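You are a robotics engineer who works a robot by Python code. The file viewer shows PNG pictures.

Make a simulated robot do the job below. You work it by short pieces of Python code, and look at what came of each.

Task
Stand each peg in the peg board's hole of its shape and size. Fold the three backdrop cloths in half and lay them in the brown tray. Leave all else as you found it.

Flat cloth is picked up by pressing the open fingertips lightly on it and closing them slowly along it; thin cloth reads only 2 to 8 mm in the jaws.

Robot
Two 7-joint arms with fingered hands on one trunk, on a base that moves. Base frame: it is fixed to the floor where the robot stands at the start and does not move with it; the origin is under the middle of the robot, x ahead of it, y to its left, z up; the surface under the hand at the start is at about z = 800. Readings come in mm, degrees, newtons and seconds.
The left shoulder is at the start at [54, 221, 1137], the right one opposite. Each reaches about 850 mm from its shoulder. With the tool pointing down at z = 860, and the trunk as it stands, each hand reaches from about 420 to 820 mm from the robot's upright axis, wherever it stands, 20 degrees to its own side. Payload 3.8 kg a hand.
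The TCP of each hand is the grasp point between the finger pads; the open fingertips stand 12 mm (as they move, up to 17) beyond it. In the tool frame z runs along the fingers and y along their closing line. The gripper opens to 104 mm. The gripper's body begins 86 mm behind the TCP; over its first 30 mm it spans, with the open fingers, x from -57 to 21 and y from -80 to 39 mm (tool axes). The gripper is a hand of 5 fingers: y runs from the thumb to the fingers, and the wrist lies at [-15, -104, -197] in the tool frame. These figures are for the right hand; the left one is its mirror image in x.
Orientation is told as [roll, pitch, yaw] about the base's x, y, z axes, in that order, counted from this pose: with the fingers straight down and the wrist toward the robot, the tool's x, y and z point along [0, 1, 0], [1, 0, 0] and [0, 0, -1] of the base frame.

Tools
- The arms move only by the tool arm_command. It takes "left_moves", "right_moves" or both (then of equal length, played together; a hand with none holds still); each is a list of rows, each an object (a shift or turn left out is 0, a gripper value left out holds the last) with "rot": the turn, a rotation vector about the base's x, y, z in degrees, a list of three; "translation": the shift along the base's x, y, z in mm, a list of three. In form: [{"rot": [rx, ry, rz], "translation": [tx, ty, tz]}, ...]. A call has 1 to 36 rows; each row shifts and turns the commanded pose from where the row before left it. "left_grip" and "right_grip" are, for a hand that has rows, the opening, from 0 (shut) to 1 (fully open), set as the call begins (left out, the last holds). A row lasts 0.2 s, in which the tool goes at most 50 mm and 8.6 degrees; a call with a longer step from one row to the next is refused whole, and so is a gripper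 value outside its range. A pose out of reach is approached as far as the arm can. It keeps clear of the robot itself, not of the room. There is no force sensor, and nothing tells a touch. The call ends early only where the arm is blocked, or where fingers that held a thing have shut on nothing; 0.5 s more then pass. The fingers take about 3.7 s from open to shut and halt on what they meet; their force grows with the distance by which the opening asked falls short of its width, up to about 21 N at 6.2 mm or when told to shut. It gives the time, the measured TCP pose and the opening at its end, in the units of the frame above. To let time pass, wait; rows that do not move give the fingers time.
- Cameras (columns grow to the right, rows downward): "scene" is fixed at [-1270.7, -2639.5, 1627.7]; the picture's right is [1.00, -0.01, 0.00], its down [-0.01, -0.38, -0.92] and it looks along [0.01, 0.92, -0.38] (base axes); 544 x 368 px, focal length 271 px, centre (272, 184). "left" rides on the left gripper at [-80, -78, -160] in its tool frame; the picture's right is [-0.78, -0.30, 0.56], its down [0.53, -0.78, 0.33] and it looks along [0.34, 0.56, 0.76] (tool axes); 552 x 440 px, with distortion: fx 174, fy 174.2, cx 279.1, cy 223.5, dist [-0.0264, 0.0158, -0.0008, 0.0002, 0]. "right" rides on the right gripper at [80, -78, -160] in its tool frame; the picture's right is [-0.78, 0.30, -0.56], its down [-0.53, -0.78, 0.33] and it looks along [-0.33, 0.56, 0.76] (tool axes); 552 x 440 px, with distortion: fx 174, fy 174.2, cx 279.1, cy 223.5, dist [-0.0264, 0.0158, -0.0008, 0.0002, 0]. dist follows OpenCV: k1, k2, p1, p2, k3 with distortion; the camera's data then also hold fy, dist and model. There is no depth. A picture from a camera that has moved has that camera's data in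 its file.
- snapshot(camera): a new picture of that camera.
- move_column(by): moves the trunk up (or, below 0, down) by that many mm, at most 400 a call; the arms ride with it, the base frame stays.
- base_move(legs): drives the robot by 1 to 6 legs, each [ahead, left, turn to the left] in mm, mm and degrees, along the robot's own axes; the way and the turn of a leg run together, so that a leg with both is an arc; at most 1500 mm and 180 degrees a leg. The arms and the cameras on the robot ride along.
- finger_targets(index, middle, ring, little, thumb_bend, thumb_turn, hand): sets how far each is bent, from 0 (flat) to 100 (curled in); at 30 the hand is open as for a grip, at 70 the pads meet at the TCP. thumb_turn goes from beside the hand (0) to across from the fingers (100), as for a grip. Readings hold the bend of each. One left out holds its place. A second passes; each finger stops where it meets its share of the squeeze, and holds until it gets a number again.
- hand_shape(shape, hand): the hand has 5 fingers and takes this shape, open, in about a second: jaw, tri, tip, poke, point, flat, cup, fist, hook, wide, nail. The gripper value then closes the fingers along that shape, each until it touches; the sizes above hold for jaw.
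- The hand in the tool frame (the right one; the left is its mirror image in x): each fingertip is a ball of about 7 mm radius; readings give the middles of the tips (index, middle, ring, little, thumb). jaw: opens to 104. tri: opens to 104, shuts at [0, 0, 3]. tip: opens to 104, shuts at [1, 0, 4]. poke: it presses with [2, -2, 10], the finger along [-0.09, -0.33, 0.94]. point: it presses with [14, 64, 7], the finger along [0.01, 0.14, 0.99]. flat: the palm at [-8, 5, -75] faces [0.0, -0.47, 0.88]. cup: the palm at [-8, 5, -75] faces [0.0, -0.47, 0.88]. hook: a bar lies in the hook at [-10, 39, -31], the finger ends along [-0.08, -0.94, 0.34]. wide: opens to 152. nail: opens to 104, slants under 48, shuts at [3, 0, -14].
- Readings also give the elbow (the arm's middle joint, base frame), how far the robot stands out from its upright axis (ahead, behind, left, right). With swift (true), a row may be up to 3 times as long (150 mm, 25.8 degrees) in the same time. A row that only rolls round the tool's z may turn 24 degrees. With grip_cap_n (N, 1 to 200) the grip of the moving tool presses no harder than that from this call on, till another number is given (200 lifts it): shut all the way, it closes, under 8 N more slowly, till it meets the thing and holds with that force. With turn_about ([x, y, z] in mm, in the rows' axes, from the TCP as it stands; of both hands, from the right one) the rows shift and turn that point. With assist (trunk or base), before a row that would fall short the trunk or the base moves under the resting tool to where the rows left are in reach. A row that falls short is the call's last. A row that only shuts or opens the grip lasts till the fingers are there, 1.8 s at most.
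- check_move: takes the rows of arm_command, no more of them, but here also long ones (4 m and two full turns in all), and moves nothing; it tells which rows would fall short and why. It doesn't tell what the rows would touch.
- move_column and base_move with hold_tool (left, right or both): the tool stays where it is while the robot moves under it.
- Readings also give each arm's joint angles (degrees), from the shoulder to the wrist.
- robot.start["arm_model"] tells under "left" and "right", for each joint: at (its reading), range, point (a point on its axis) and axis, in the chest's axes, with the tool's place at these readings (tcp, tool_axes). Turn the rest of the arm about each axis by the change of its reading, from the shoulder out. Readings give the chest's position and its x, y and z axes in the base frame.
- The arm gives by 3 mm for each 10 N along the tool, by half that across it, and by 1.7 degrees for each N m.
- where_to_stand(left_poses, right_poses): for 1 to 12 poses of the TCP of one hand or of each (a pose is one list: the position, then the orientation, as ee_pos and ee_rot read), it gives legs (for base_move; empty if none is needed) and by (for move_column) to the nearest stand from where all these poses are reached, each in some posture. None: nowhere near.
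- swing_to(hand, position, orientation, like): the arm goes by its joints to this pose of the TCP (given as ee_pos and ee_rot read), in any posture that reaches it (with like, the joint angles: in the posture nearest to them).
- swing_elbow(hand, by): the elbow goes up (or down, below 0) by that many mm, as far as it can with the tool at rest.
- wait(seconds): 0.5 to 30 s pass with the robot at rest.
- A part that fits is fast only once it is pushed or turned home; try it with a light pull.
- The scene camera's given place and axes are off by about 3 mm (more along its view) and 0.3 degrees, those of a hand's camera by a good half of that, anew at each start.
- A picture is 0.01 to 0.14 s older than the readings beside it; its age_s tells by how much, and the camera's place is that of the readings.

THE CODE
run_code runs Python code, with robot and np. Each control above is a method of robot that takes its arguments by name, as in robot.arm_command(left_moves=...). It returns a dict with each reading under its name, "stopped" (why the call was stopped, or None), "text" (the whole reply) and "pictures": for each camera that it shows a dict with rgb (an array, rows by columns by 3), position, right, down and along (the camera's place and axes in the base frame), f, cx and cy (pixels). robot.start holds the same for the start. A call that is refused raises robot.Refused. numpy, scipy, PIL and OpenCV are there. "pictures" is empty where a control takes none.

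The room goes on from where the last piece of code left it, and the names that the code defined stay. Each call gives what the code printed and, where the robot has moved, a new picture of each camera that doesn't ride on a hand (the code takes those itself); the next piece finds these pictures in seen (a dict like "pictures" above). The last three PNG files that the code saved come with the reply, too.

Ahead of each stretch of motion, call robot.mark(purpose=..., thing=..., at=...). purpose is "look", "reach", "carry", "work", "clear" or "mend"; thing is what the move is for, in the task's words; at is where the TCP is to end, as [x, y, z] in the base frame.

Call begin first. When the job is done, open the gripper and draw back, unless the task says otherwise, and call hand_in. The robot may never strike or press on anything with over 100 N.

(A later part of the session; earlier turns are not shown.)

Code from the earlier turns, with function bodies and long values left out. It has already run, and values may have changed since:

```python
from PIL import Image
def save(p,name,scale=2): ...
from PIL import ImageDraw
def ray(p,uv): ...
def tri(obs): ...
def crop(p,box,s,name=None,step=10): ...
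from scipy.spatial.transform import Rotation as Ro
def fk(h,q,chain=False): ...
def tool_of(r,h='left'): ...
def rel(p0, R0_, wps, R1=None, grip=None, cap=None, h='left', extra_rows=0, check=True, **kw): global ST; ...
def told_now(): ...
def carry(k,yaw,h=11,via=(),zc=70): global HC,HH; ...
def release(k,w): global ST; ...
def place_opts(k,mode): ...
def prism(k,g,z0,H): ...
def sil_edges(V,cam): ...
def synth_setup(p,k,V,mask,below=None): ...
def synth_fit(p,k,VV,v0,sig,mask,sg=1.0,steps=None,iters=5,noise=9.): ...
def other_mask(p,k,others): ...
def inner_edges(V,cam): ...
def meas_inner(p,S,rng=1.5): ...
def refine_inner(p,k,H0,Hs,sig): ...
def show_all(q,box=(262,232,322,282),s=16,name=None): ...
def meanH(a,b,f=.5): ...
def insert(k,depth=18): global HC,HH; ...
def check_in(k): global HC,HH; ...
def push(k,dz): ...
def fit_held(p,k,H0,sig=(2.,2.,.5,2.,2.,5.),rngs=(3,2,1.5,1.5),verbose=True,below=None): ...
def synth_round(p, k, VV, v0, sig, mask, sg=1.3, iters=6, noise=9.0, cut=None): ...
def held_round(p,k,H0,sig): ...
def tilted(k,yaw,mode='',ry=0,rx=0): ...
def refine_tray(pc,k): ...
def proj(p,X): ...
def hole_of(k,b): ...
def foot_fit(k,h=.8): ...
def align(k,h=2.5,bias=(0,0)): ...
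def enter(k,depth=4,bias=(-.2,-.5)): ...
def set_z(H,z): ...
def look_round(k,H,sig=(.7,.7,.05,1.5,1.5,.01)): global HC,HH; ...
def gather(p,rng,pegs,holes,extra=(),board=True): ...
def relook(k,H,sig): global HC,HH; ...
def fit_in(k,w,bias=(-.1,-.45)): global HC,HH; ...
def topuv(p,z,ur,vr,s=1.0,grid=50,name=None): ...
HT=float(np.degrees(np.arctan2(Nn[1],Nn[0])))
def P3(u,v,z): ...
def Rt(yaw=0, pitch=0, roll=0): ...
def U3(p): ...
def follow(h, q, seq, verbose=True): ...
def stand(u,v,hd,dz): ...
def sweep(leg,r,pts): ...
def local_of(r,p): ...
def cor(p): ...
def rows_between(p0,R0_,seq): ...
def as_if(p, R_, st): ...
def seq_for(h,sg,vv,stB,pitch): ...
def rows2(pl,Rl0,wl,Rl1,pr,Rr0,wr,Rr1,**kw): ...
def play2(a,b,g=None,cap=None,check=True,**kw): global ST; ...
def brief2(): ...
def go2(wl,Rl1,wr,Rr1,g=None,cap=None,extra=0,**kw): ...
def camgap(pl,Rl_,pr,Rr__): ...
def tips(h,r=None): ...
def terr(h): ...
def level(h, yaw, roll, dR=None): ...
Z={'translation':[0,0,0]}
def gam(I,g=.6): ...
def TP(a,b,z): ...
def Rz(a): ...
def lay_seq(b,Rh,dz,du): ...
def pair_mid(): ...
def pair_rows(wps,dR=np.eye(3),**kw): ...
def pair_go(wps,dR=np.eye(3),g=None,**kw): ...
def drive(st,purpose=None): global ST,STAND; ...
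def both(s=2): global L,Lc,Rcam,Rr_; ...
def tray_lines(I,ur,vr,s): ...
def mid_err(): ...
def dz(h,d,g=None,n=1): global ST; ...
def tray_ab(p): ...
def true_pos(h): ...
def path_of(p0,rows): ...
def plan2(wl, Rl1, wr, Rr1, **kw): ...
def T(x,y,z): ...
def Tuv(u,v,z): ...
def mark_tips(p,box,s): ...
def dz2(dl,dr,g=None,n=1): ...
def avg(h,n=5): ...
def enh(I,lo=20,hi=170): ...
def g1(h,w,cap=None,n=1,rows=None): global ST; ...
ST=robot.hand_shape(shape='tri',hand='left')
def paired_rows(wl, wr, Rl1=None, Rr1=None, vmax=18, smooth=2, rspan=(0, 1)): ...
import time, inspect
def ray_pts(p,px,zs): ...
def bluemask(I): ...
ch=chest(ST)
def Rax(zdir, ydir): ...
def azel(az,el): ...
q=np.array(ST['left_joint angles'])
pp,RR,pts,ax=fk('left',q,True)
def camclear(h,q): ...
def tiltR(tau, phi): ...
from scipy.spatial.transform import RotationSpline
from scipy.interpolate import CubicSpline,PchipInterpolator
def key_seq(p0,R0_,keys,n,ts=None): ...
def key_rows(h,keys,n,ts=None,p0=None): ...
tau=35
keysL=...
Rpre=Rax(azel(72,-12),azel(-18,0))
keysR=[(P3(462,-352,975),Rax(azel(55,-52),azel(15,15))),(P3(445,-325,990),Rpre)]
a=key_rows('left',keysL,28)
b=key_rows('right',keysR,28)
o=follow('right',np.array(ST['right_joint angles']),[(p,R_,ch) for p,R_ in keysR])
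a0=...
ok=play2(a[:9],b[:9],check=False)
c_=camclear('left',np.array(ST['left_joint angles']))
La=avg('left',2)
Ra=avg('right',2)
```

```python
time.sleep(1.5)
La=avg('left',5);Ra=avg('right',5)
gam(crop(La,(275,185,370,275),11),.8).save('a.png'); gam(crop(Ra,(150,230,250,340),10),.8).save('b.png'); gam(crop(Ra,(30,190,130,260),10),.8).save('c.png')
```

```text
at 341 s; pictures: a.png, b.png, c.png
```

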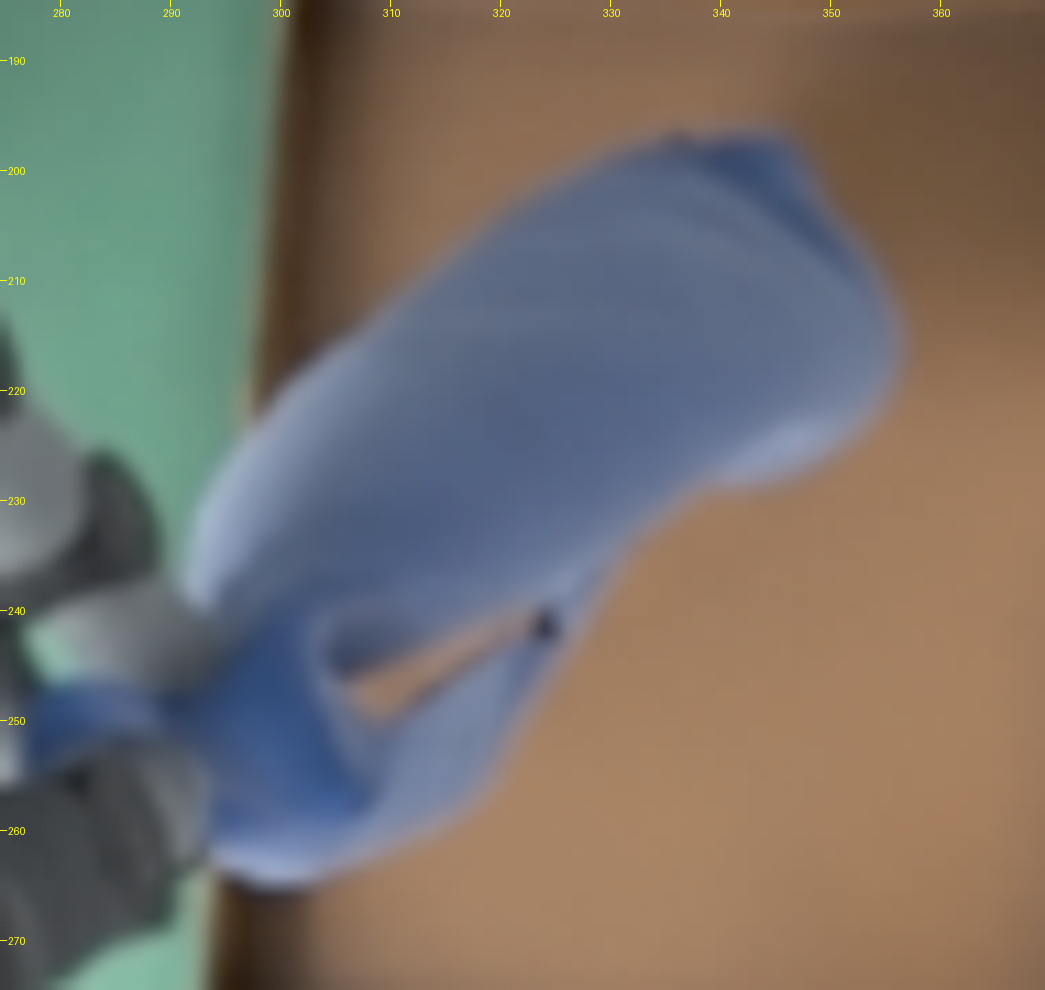

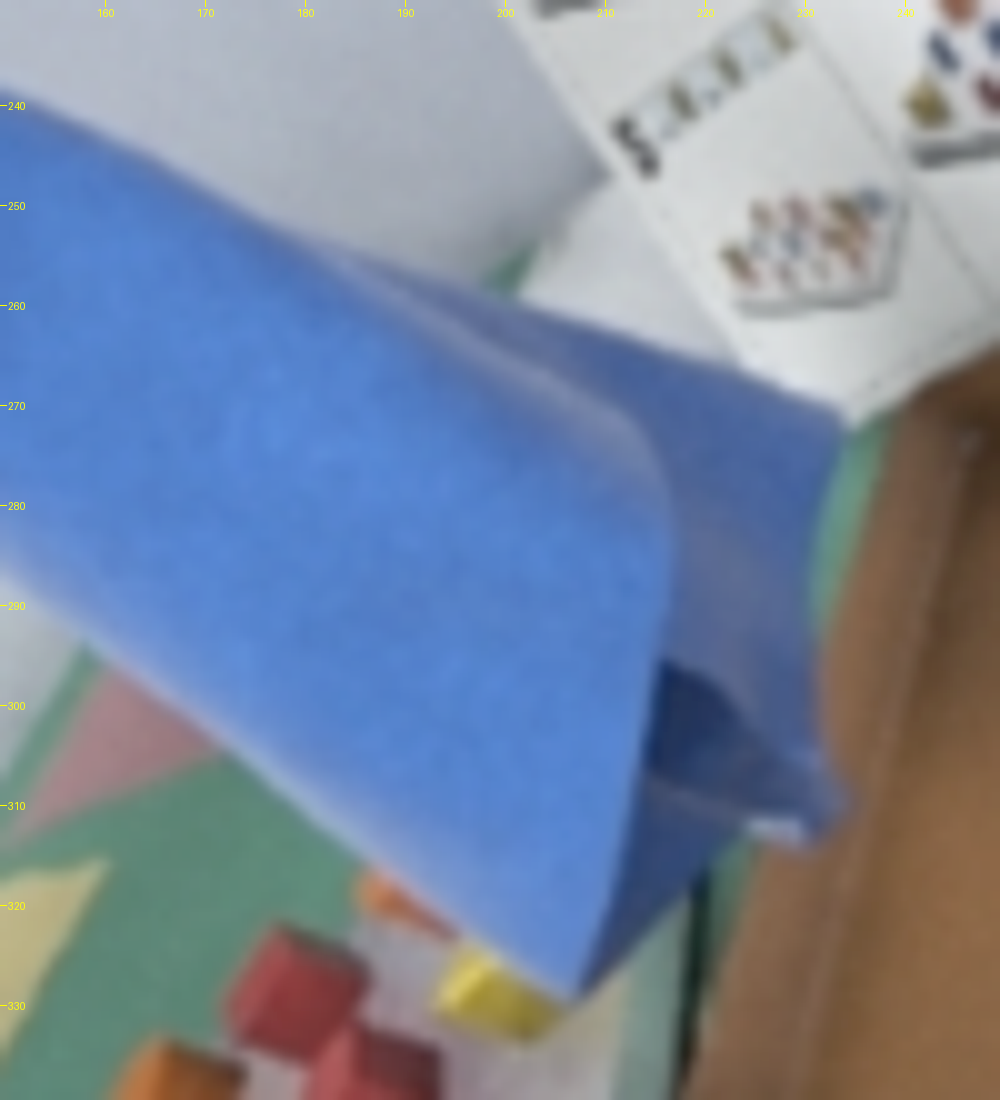

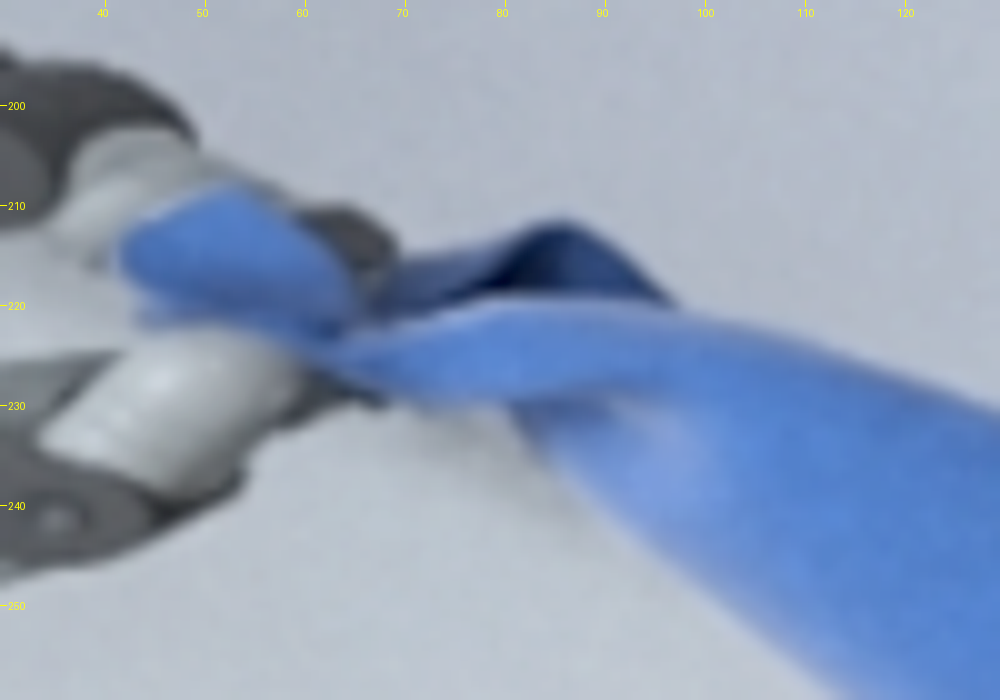

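```python
pl=true_pos('left');print(U3(pl),U3(La['position']),U3(Ra['position']))
def epi(pa,px,pb,ts):
    v=ray(pa,np.array(px,float));return [pa['position']+v*t for t in ts]
box=(275,185,370,275);s=11
I=gam(crop(La,box,s),.8);d=ImageDraw.Draw(I)
for nm,px,col in[('A',(207,330),'red'),('B',(216,280),'yellow'),('B2',(211,271),'orange'),('C',(233,271),'cyan'),('D',(234,310),'white'),('E',(216,296),'magenta'),('F',(183,255),'lime')]:
    X=np.array(epi(Ra,px,La,np.arange(280,560,20)));q_=proj(La,X)
    for x,(u_,v_) in zip(X,q_):
        xx,yy=(u_-box[0]+.5)*s,(v_-box[1]+.5)*s;d.ellipse([xx-2,yy-2,xx+2,yy+2],fill=col);d.text((xx+4,yy-4),'%s %d'%(nm,np.linalg.norm(x-pl)),fill=col)
I.save('a.png')
Ss=[robot.snapshot(camera='scene')['pictures']['scene'] for _ in range(8)]
Sa=dict(Ss[0]);Sa['rgb']=np.mean([q['rgb'] for q in Ss],0).round().astype(np.uint8)
crop(Sa,(432,110,482,170),16,'c.png')
```

```text
[ 474.07 -123.81 1183.07] [ 536.33  -71.81 1358.69] [ 328.53 -433.25 1104.07]
at 341 s; pictures: a.png, c.png
```

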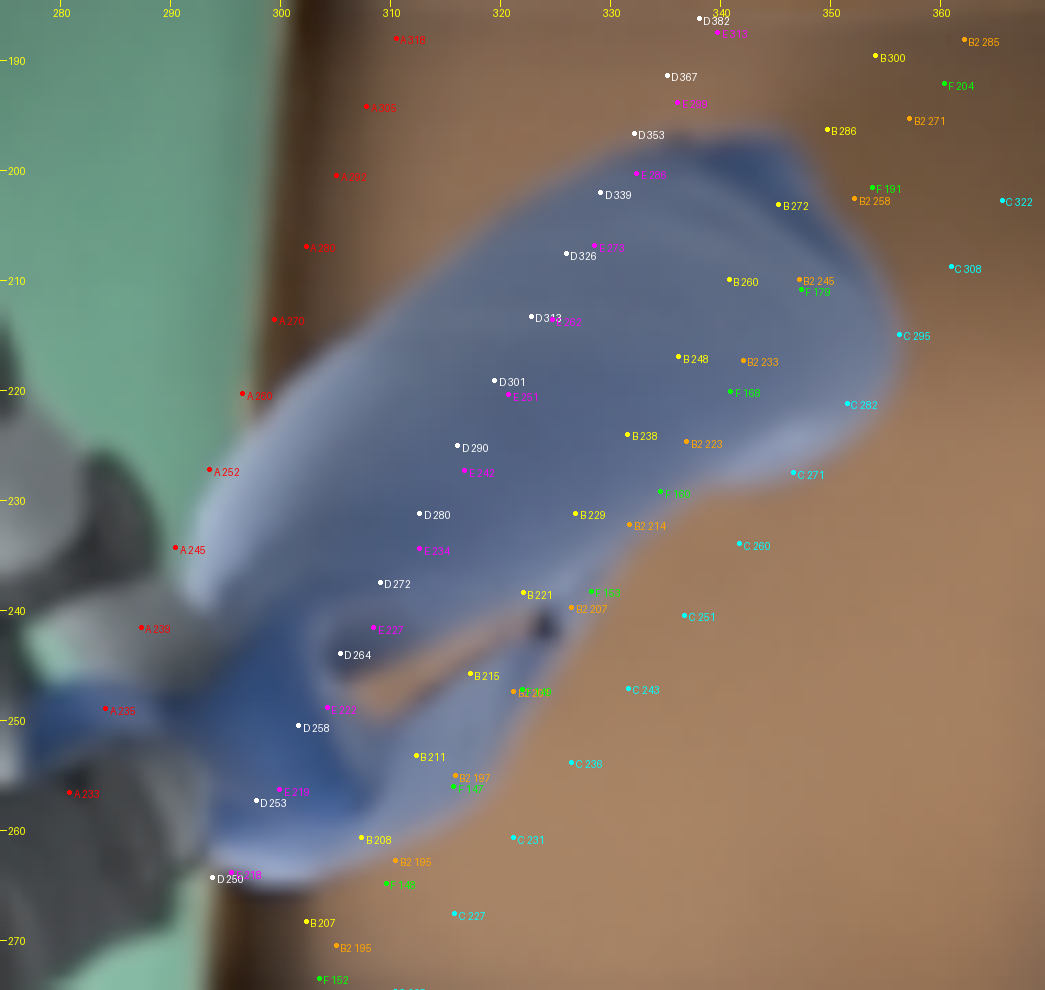

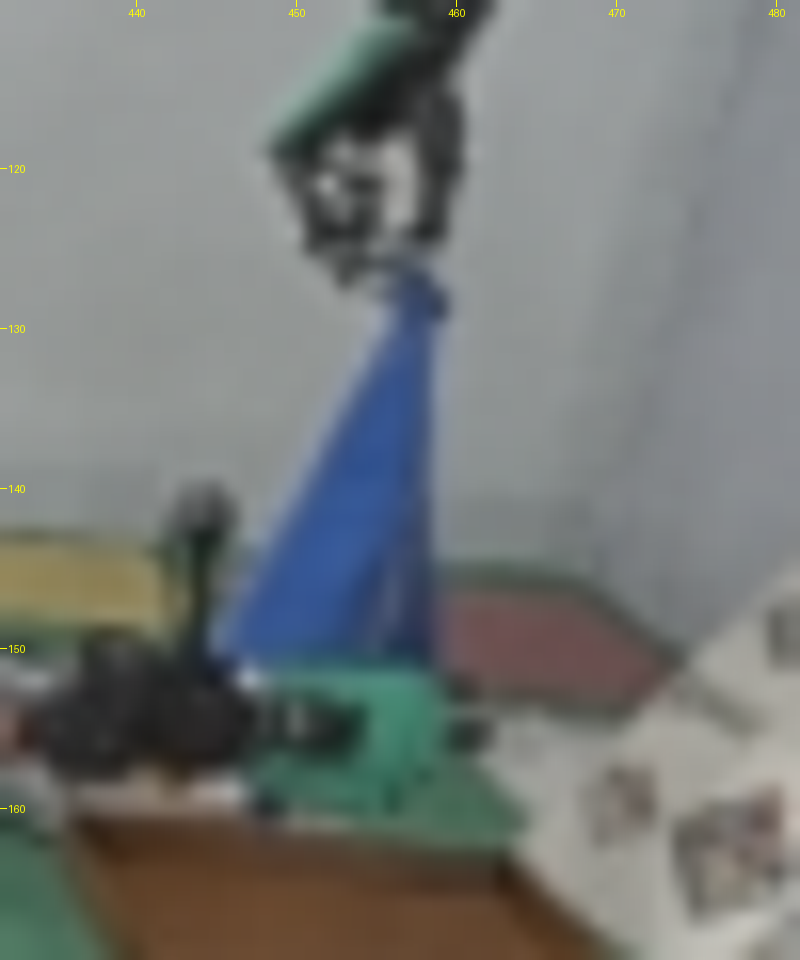

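```python
for nm,a_,b_ in [('creaseTop',(317,258),(178,253)),('creaseMid',(322.5,248),(197,262)),('creaseBot',(328,238.5),(212,272)),('B',(324,237),(216,280)),('A',(297,222),(207,330)),('NL',(346,227),(233,271)),('NR',(337,197),(234,310)),('pinch',(288,250),(57,222))]:
    X,e=tri([(La,np.array(a_,float)),(Ra,np.array(b_,float))]);print(nm,U3(X).round(),e,round(np.linalg.norm(X-pl)))
print(U3(true_pos('right')),tips('right').round(),ST['right_fingertips'])
print(proj(Ra,tips('left')+terr('left')[:3]).round(1),proj(La,tips('right')+terr('right')[:3]).round(1))
crop(La,(265,295,330,370),12,'a.png')
for az in(90,105,120):
  for el in(-10,-30):
    R_=Rax(azel(az,el),azel(az-90,0));print(az,el)
    follow('right',np.array(ST['right_joint angles']),[(P3(485,-160,1000),R_,ch)])
```

```text
creaseTop [ 490. -163. 1049.] [array([-1.1, -0.8]), array([ 0.9, -1.3])] 140
creaseMid [ 497. -154. 1013.] [array([-0.2, -0.1]), array([ 0.1, -0.2])] 174
creaseBot [ 503. -141.  975.] [array([-0.4, -0.2]), array([ 0.3, -0.4])] 211
B [ 493. -140.  961.] [array([-0.4, -0.2]), array([ 0.3, -0.4])] 223
A [ 420. -112.  930.] [array([-0.5, -0.2]), array([ 0.6, -0.8])] 259
NL [ 540. -120.  920.] [array([0.3, 0.2]), array([-0.2,  0.4])] 271
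NR [506. -42. 836.] [array([-2., -1.]), array([ 1.3, -2.4])] 358
pinch [ 476. -119. 1180.] [array([-3.1, -1.4]), array([ 3.8, -1.9])] 6
[ 447.13 -324.11  993.7 ] [[ 340. -460.  998.]
 [ 337. -463.  979.]
 [ 302. -436.  989.]] [[9.0, 22.2, 3.9], [-10.0, 21.5, 4.2], [-25.4, -8.0, -56.6], [-36.6, -8.4, -62.6], [-0.1, -22.8, 2.3]]
[[ 66.  223.5]
 [ 53.9 225.3]
 [ 58.6 213.7]] [[306.9 321.6]
 [307.8 317.8]
 [289.3 310.4]]
90 -10
  right [ 485. -160. 1000.] q [ 14.  13. -10.  79.  96. -58.  -1.] e 0.0 elb [  55. -320. 1049.] mg 36
90 -30
  right [ 485. -160. 1000.] q [ 16.  24. -21.  91.  79. -51.  13.] e 0.0 elb [  53. -369. 1068.] mg 47
105 -10
  right [ 485. -160. 1000.] q [ 27.  13. -13.  61. 101. -74.  -9.] e 0.0 elb [ 114. -329. 1077.] mg 36
105 -30
  right [ 485. -160. 1000.] q [ 27.  21. -22.  77.  90. -65.  -2.] e 0.0 elb [ 101. -364. 1085.] mg 44
120 -10
  right [ 485. -160. 1000.] q [ 46.   9. -20.  31. 103. -90. -22.] e 0.0 elb [ 192. -321. 1137.] mg 25
120 -30
  right [ 485. -160. 1000.] q [ 40.  18. -29.  58.  97. -79. -16.] e 0.0 elb [ 156. -356. 1119.] mg 36
at 341 s; pictures: a.png
```

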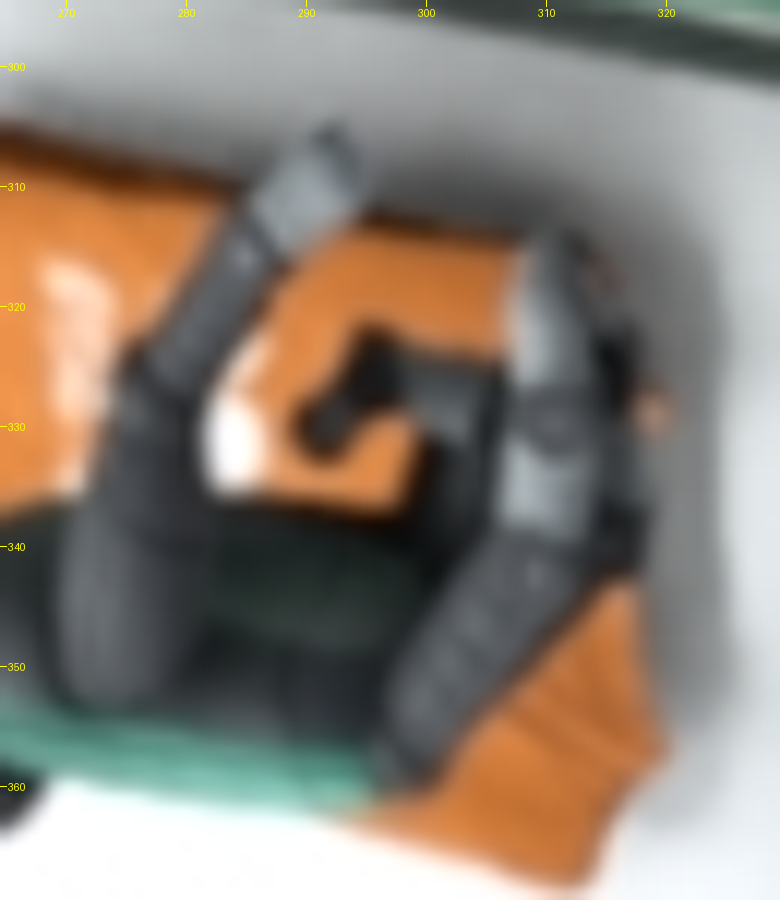

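```python
Rg=Rax(azel(112,-8),azel(22,0))
tg=P3(484,-143,1008);pre=tg-Rg[:,2]*62
robot.mark(purpose='reach',thing='blue backdrop cloth',at=[float(x) for x in tg])
rel(true_pos('right'),tool_of(ST,'right')[1],[tg-Rg[:,2]*120,pre],Rg,grip=44,h='right',vmax=25)
La=avg('left',5);Ra=avg('right',5)
gam(crop(La,(275,200,385,310),9),.8).save('a.png'); gam(crop(Ra,(130,150,330,350),5),.8).save('b.png')
print(proj(La,tips('right')+terr('right')[:3]).round(1),proj(Ra,tips('right')+terr('right')[:3]).round(1))
```

```text
t 343.1 right [414.6, -352.3, 1013.1] [82.1, 0.1, 3.6] w 42.1 q [49.3, 17.9, -40.6, 30.7, 128.5, -82.1, -22.5] elb [62.0, -398.0, 1149.9] chest z 1321.2  
[[339.8 266.4]
 [340.8 265. ]
 [311.3 273.3]] [[275.5 231.9]
 [286.6 238.8]
 [264.3 282.1]]
at 343 s; pictures: scene, a.png, b.png
```

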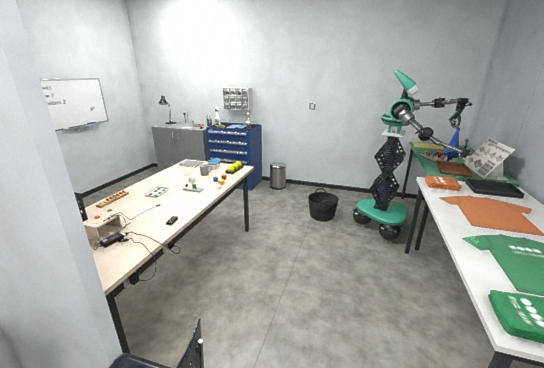

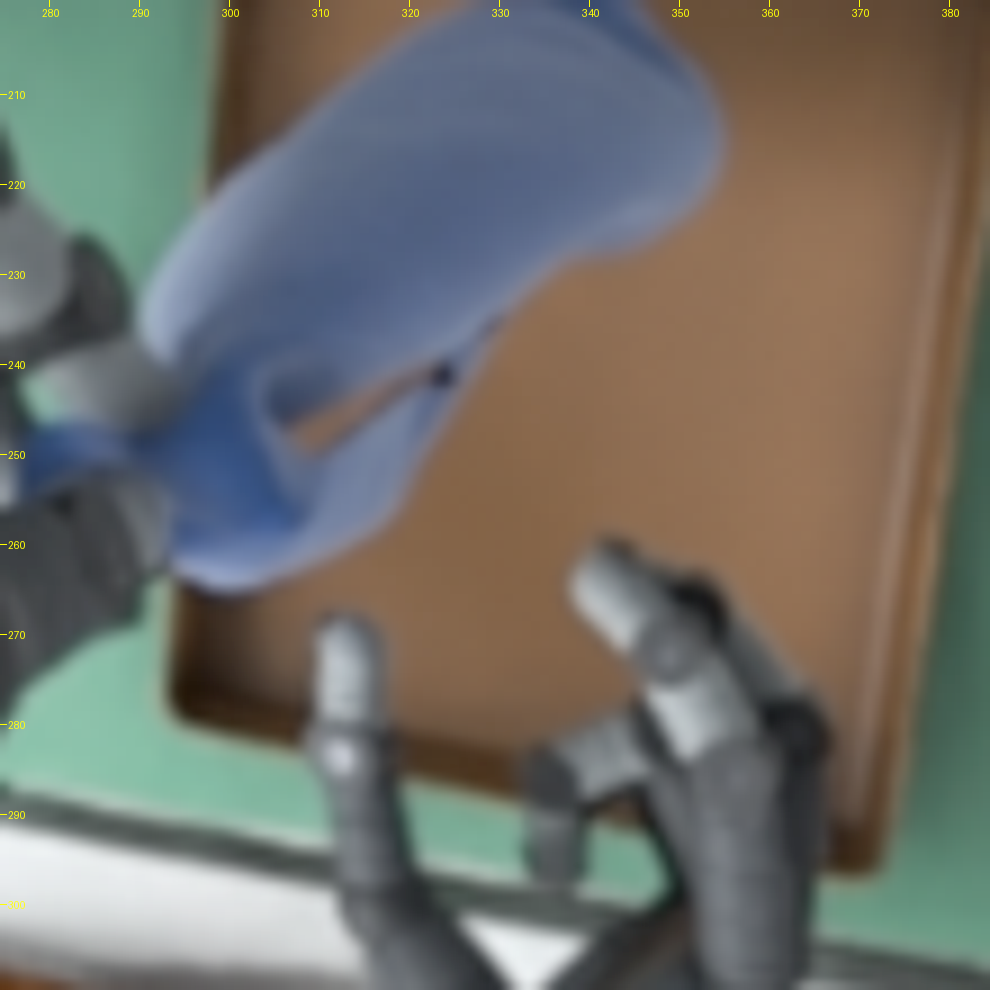

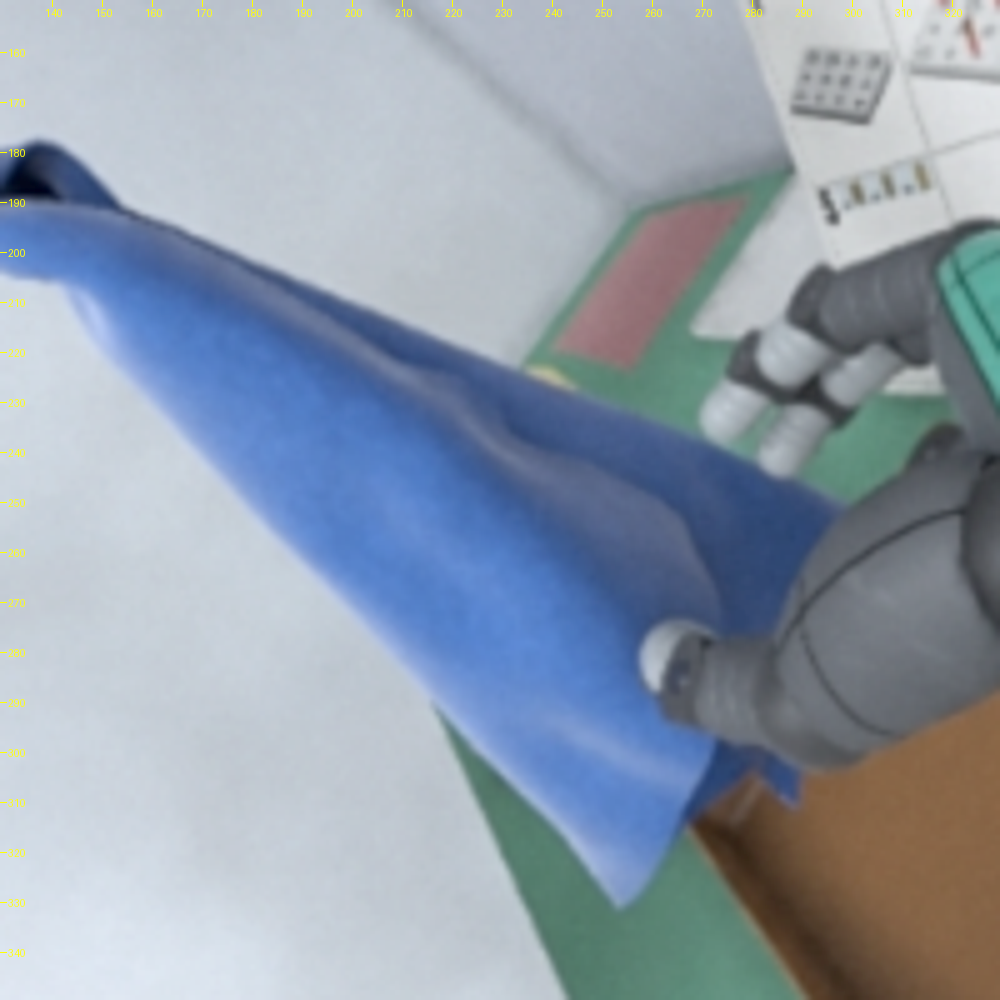

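```python
I=crop(Ra,(185,200,295,300),10);A_=np.array(I).astype(float);A_=np.clip((A_-[40,55,85])/np.array([70,80,130])*255,0,255).astype(np.uint8);Image.fromarray(A_).save('b.png')
I=crop(La,(296,222,346,272),20);A_=np.array(I).astype(float);A_=np.clip((A_-[50,60,70])/np.array([110,110,120])*255,0,255).astype(np.uint8);Image.fromarray(A_).save('a.png')
off=np.array([-1.5,1.5])
for nm,a_,b_ in [('tip',(329.5,235.5),(265.5,250)),('notch',(323.5,241),(232,238)),('notch2',(318,257),(222,224)),('bot',(329,235),(273,270)),('A',(297,222),(254,331))]:
    X,e=tri([(La,np.array(a_,float)+off),(Ra,np.array(b_,float))]);print(nm,U3(X).round(),e,round(np.linalg.norm(X-pl)))
box=(296,222,346,272);s=20
I=gam(crop(La,box,s),.8);d=ImageDraw.Draw(I)
for nm,px,col in[('T',(265.5,250),'red'),('N',(232,238),'yellow'),('N2',(222,224),'orange'),('B',(273,270),'cyan'),('M',(248,243),'white')]:
    X=np.array(epi(Ra,px,La,np.arange(190,330,10)));q_=proj(La,X)-off
    for x,(u_,v_) in zip(X,q_):
        xx,yy=(u_-box[0]+.5)*s,(v_-box[1]+.5)*s;d.ellipse([xx-2,yy-2,xx+2,yy+2],fill=col);d.text((xx+4,yy-4),'%s %d'%(nm,np.linalg.norm(x-pl)),fill=col)
I.save('c.png')
```

```text
tip [ 509. -134.  998.] [array([1.5, 0.3]), array([-1.3,  1.6])] 189
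notch [ 499. -135. 1050.] [array([-0.5, -0.1]), array([ 0.4, -0.5])] 136
notch2 [ 500. -157. 1077.] [array([2.8, 0.5]), array([-2.8,  2.8])] 115
bot [ 498. -137.  970.] [array([-2. , -0.2]), array([ 1.7, -2.3])] 215
A [ 408. -119.  927.] [array([-3.4,  0.4]), array([ 3.9, -5. ])] 265
at 343 s; pictures: b.png, a.png, c.png
```

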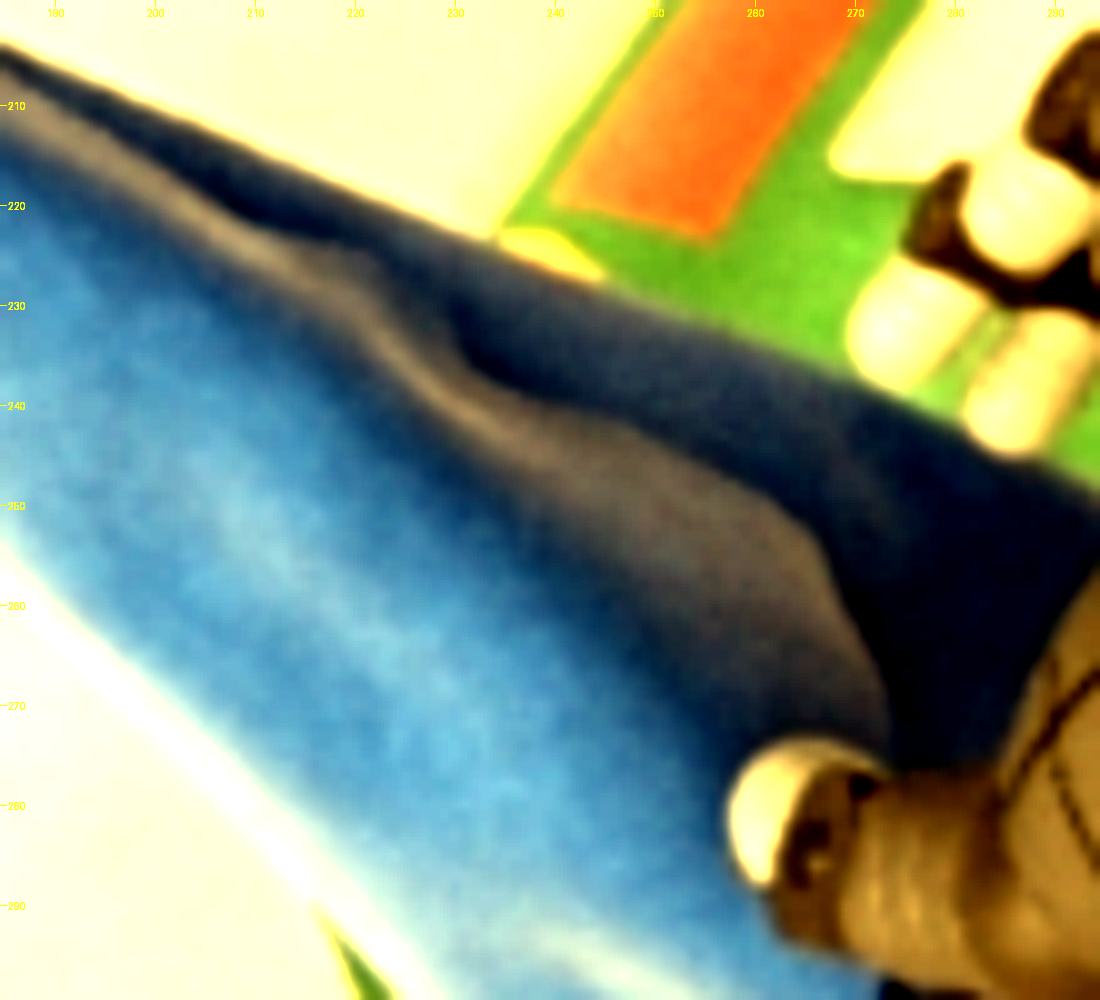

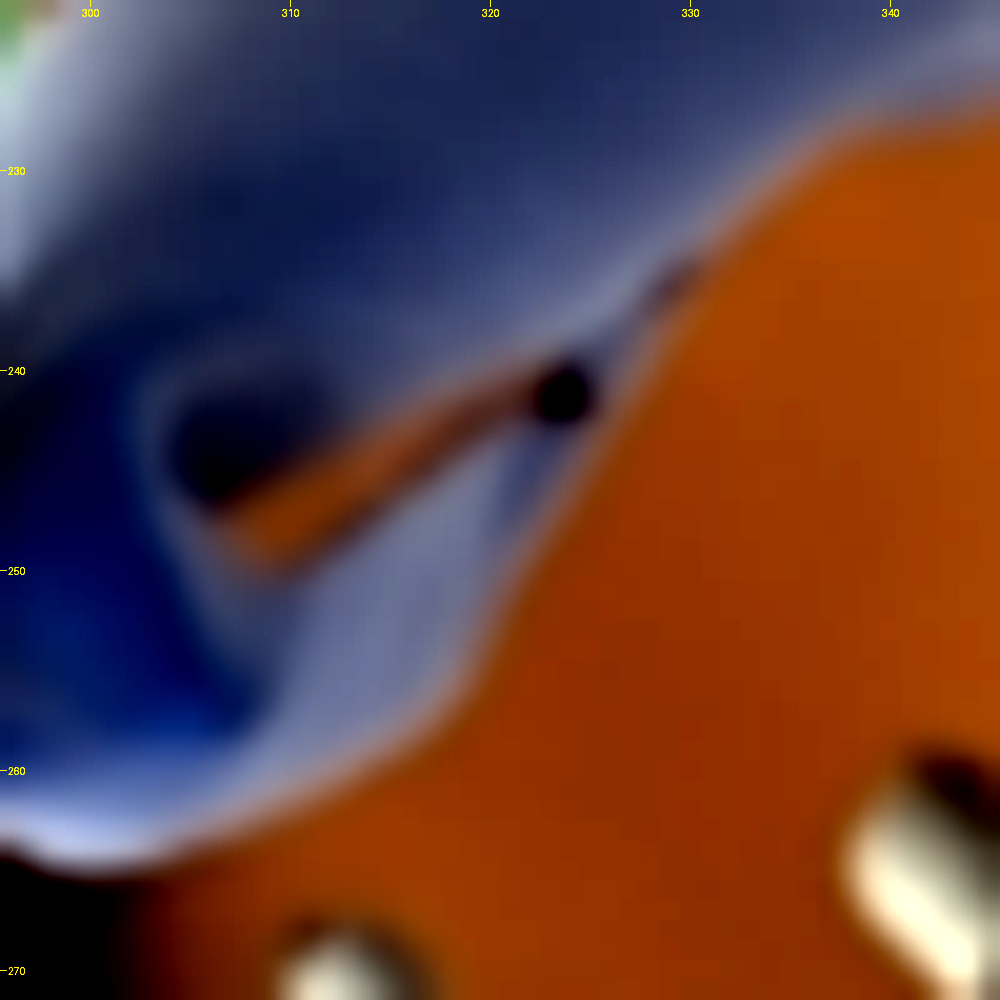

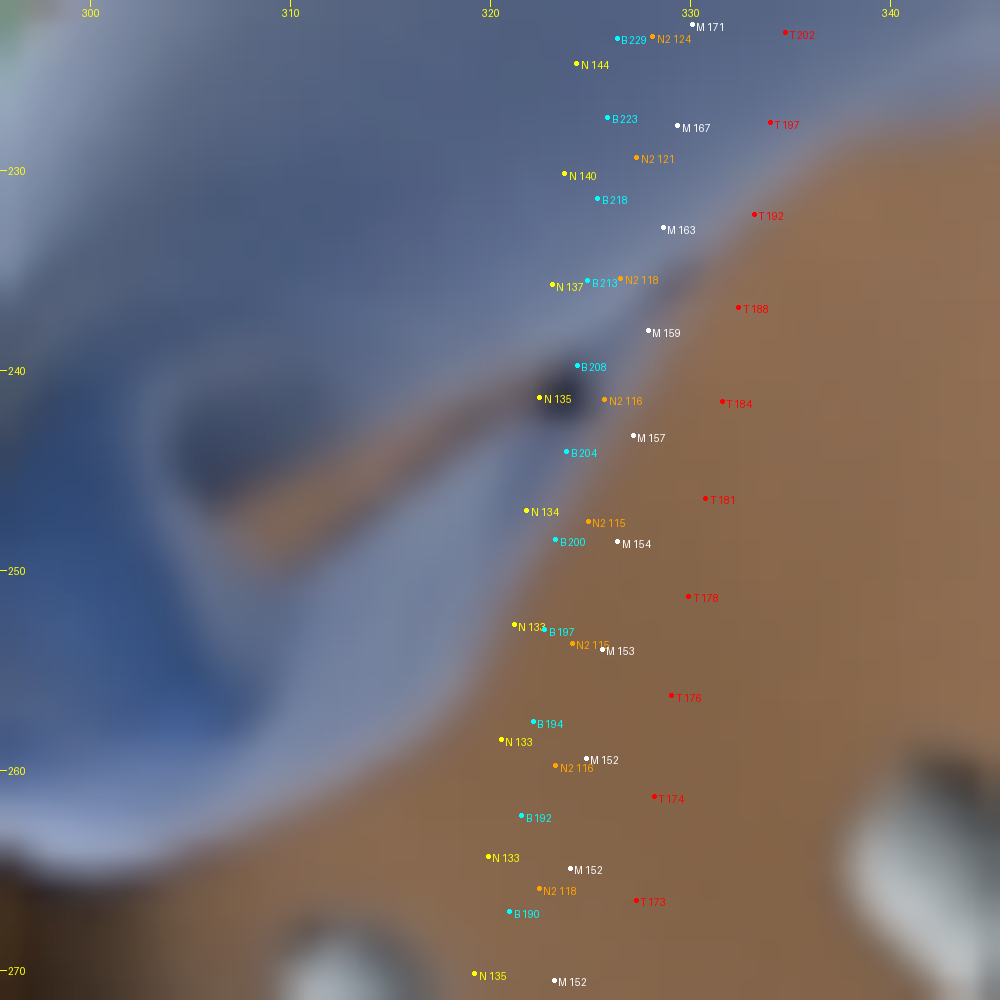

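```python
Rg=Rax(azel(104,-8),azel(14,0))
tg=P3(480,-138,1000)
rel(true_pos('right'),tool_of(ST,'right')[1],[tg-Rg[:,2]*30,tg],Rg,h='right',vmax=18)
La=avg('left',5);Ra=avg('right',5)
gam(crop(La,(280,200,370,290),11),.8).save('a.png'); gam(crop(Ra,(190,170,350,330),6),.8).save('b.png')
```

```text
t 344.5 right [408.4, -285.8, 996.9] [81.8, 0.1, -4.6] w 42.1 q [31.7, 26.2, -40.8, 64.0, 129.3, -58.2, -15.0] elb [-18.1, -396.9, 1101.9] chest z 1322.1
at 345 s; pictures: scene, a.png, b.png
```

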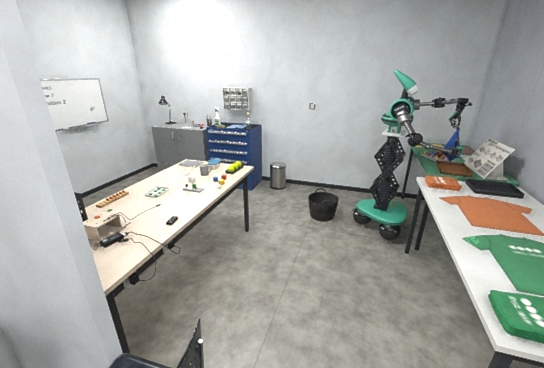

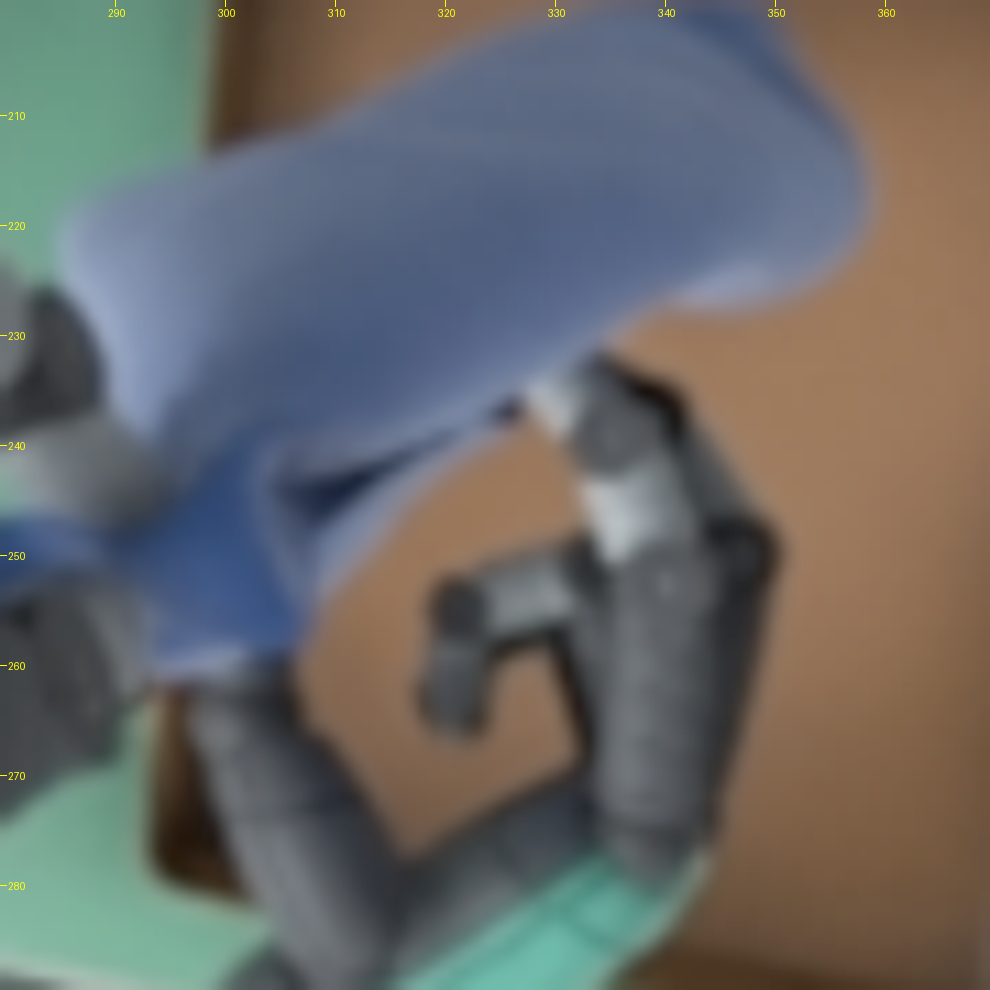

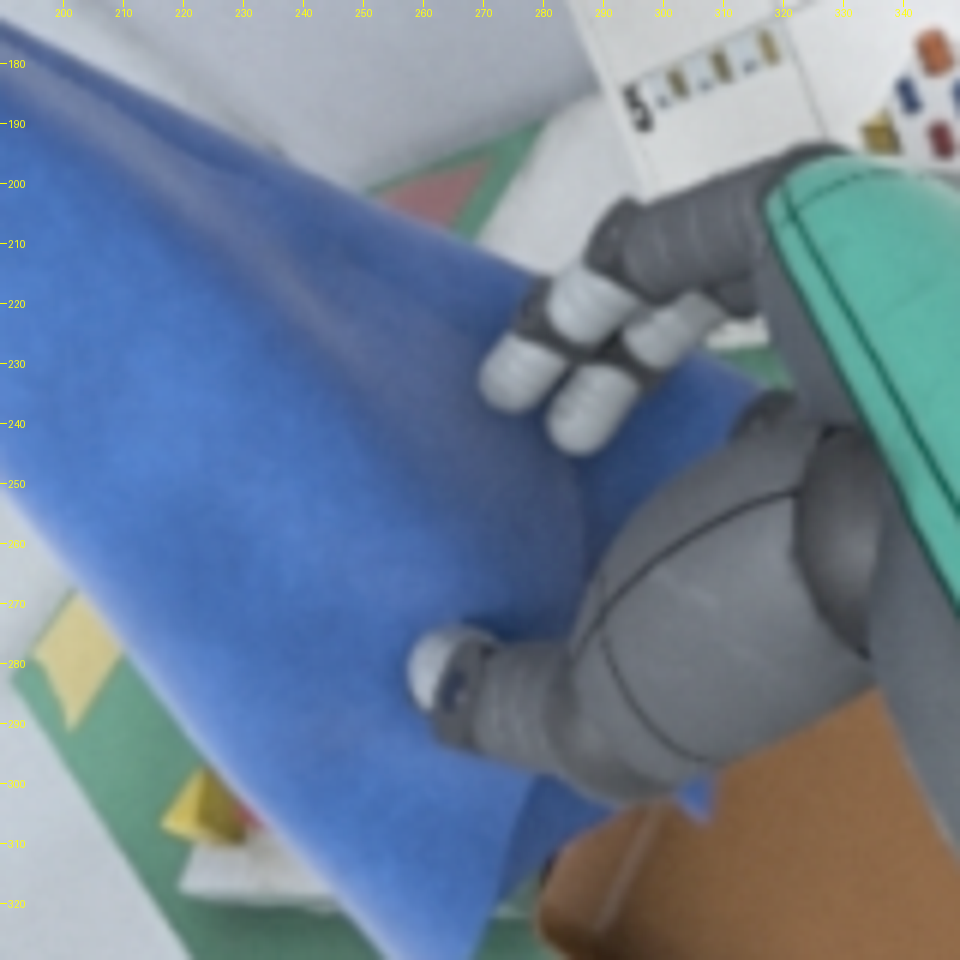

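```python
p0=true_pos('right');R0_=tool_of(ST,'right')[1]
Rg2=Rax(azel(118,-8),azel(28,0))
tg2=P3(472,-124,1000)
rel(p0,R0_,[tg2],Rg2,grip=20,cap=10,h='right',vmax=5,extra_rows=1)
La=avg('left',4);Ra=avg('right',4)
gam(crop(La,(270,190,370,290),10),.8).save('a.png'); gam(crop(Ra,(190,170,350,330),6),.8).save('b.png')
```

```text
t 348.1 right [406.0, -270.8, 995.4] [81.9, -0.2, 9.2] w 14.0 q [41.9, 17.9, -44.2, 45.5, 128.1, -75.6, -20.3] elb [41.0, -384.0, 1122.0] chest z 1322.1
at 348 s; pictures: scene, a.png, b.png
```

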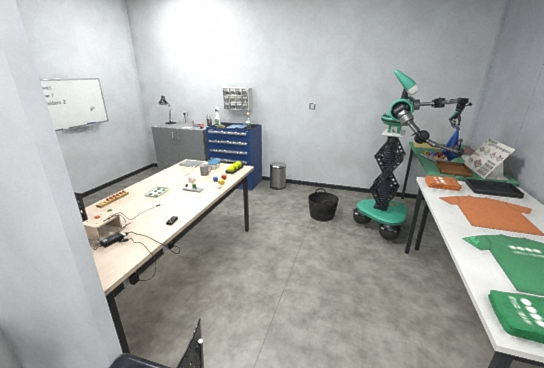

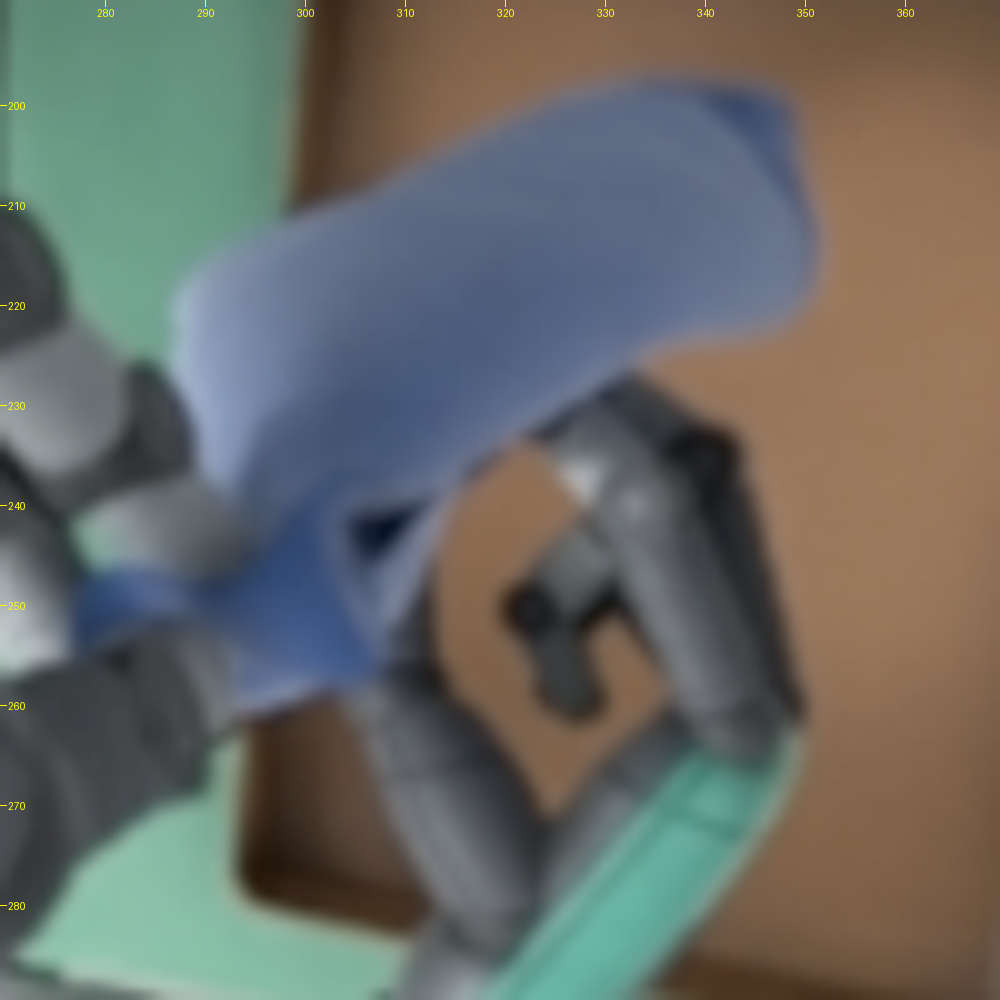

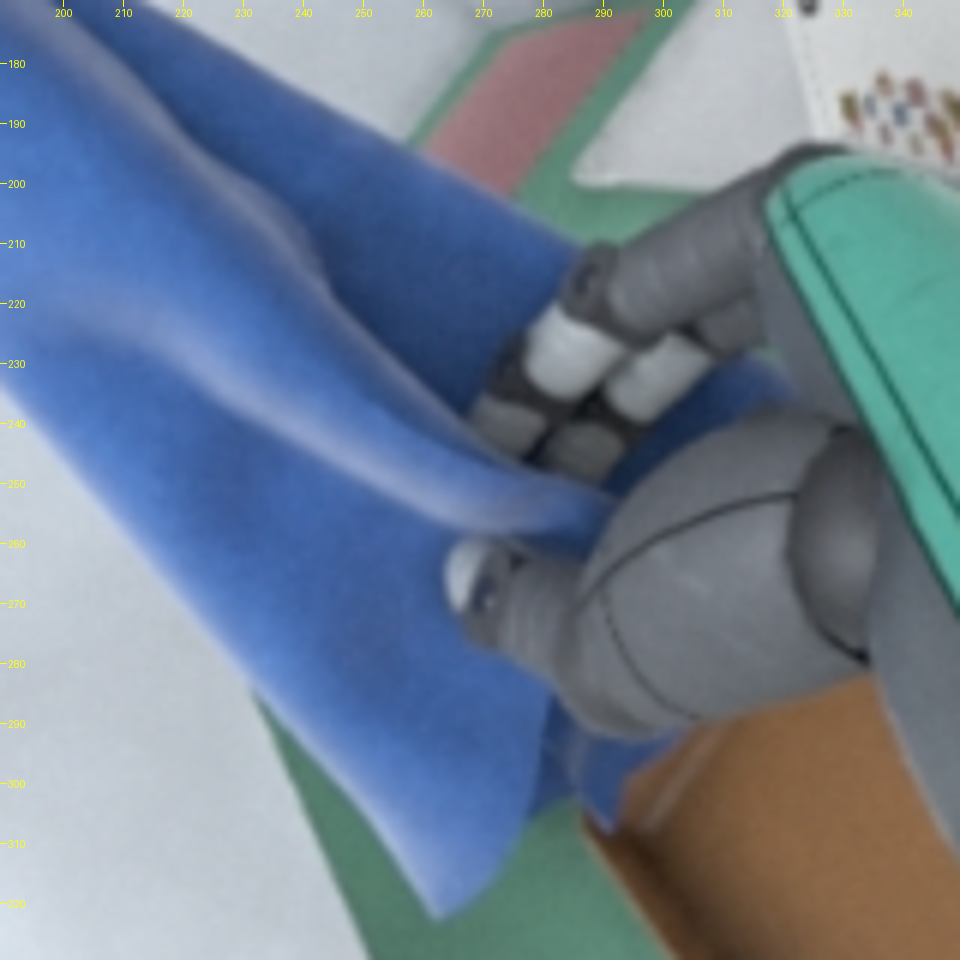

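```python
R_=tool_of(ST,'right')[1];d=R_[:,2]*3
g1('right',0,cap=10,rows=[T(*d),T(*d),T(*d),Z,Z,Z,Z])
La=avg('left',4);Ra=avg('right',4)
gam(crop(La,(270,190,370,290),10),.8).save('a.png'); gam(crop(Ra,(190,170,350,330),6),.8).save('b.png');brief2();print(np.linalg.norm(true_pos('left')-true_pos('right')))
```

```text
right dz -1.0 w 6.6 [70.0, 70.0, 100.0, 100.0, 68.0, 100.0] [[8.2, 7.8, 2.9], [-8.5, 8.3, 2.8], [0.7, -6.0, 1.1]] None 350.8
left uvz [ 474.8 -125.2 1189.8] rpy [1.0, 29.3, 106.9] w 5.1 q [  98.   15.  -84.   80.   99. -106. -157.] elb [ 360.  181. 1360.] bend [69.0, 70.0, 100.0, 100.0, 69.0, 100.0]
right uvz [ 467.7 -118.5  994.4] rpy [81.9, -0.2, 9.2] w 6.6 q [ 41.  18. -44.  48. 128. -74. -20.] elb [ 157. -351. 1118.] bend [70.0, 70.0, 100.0, 100.0, 68.0, 100.0]
t 350.8 chest z 1322.1 out [560.0, 380.0, 340.0, 370.0] 
185.04053928981418
at 351 s; pictures: scene, a.png, b.png
```

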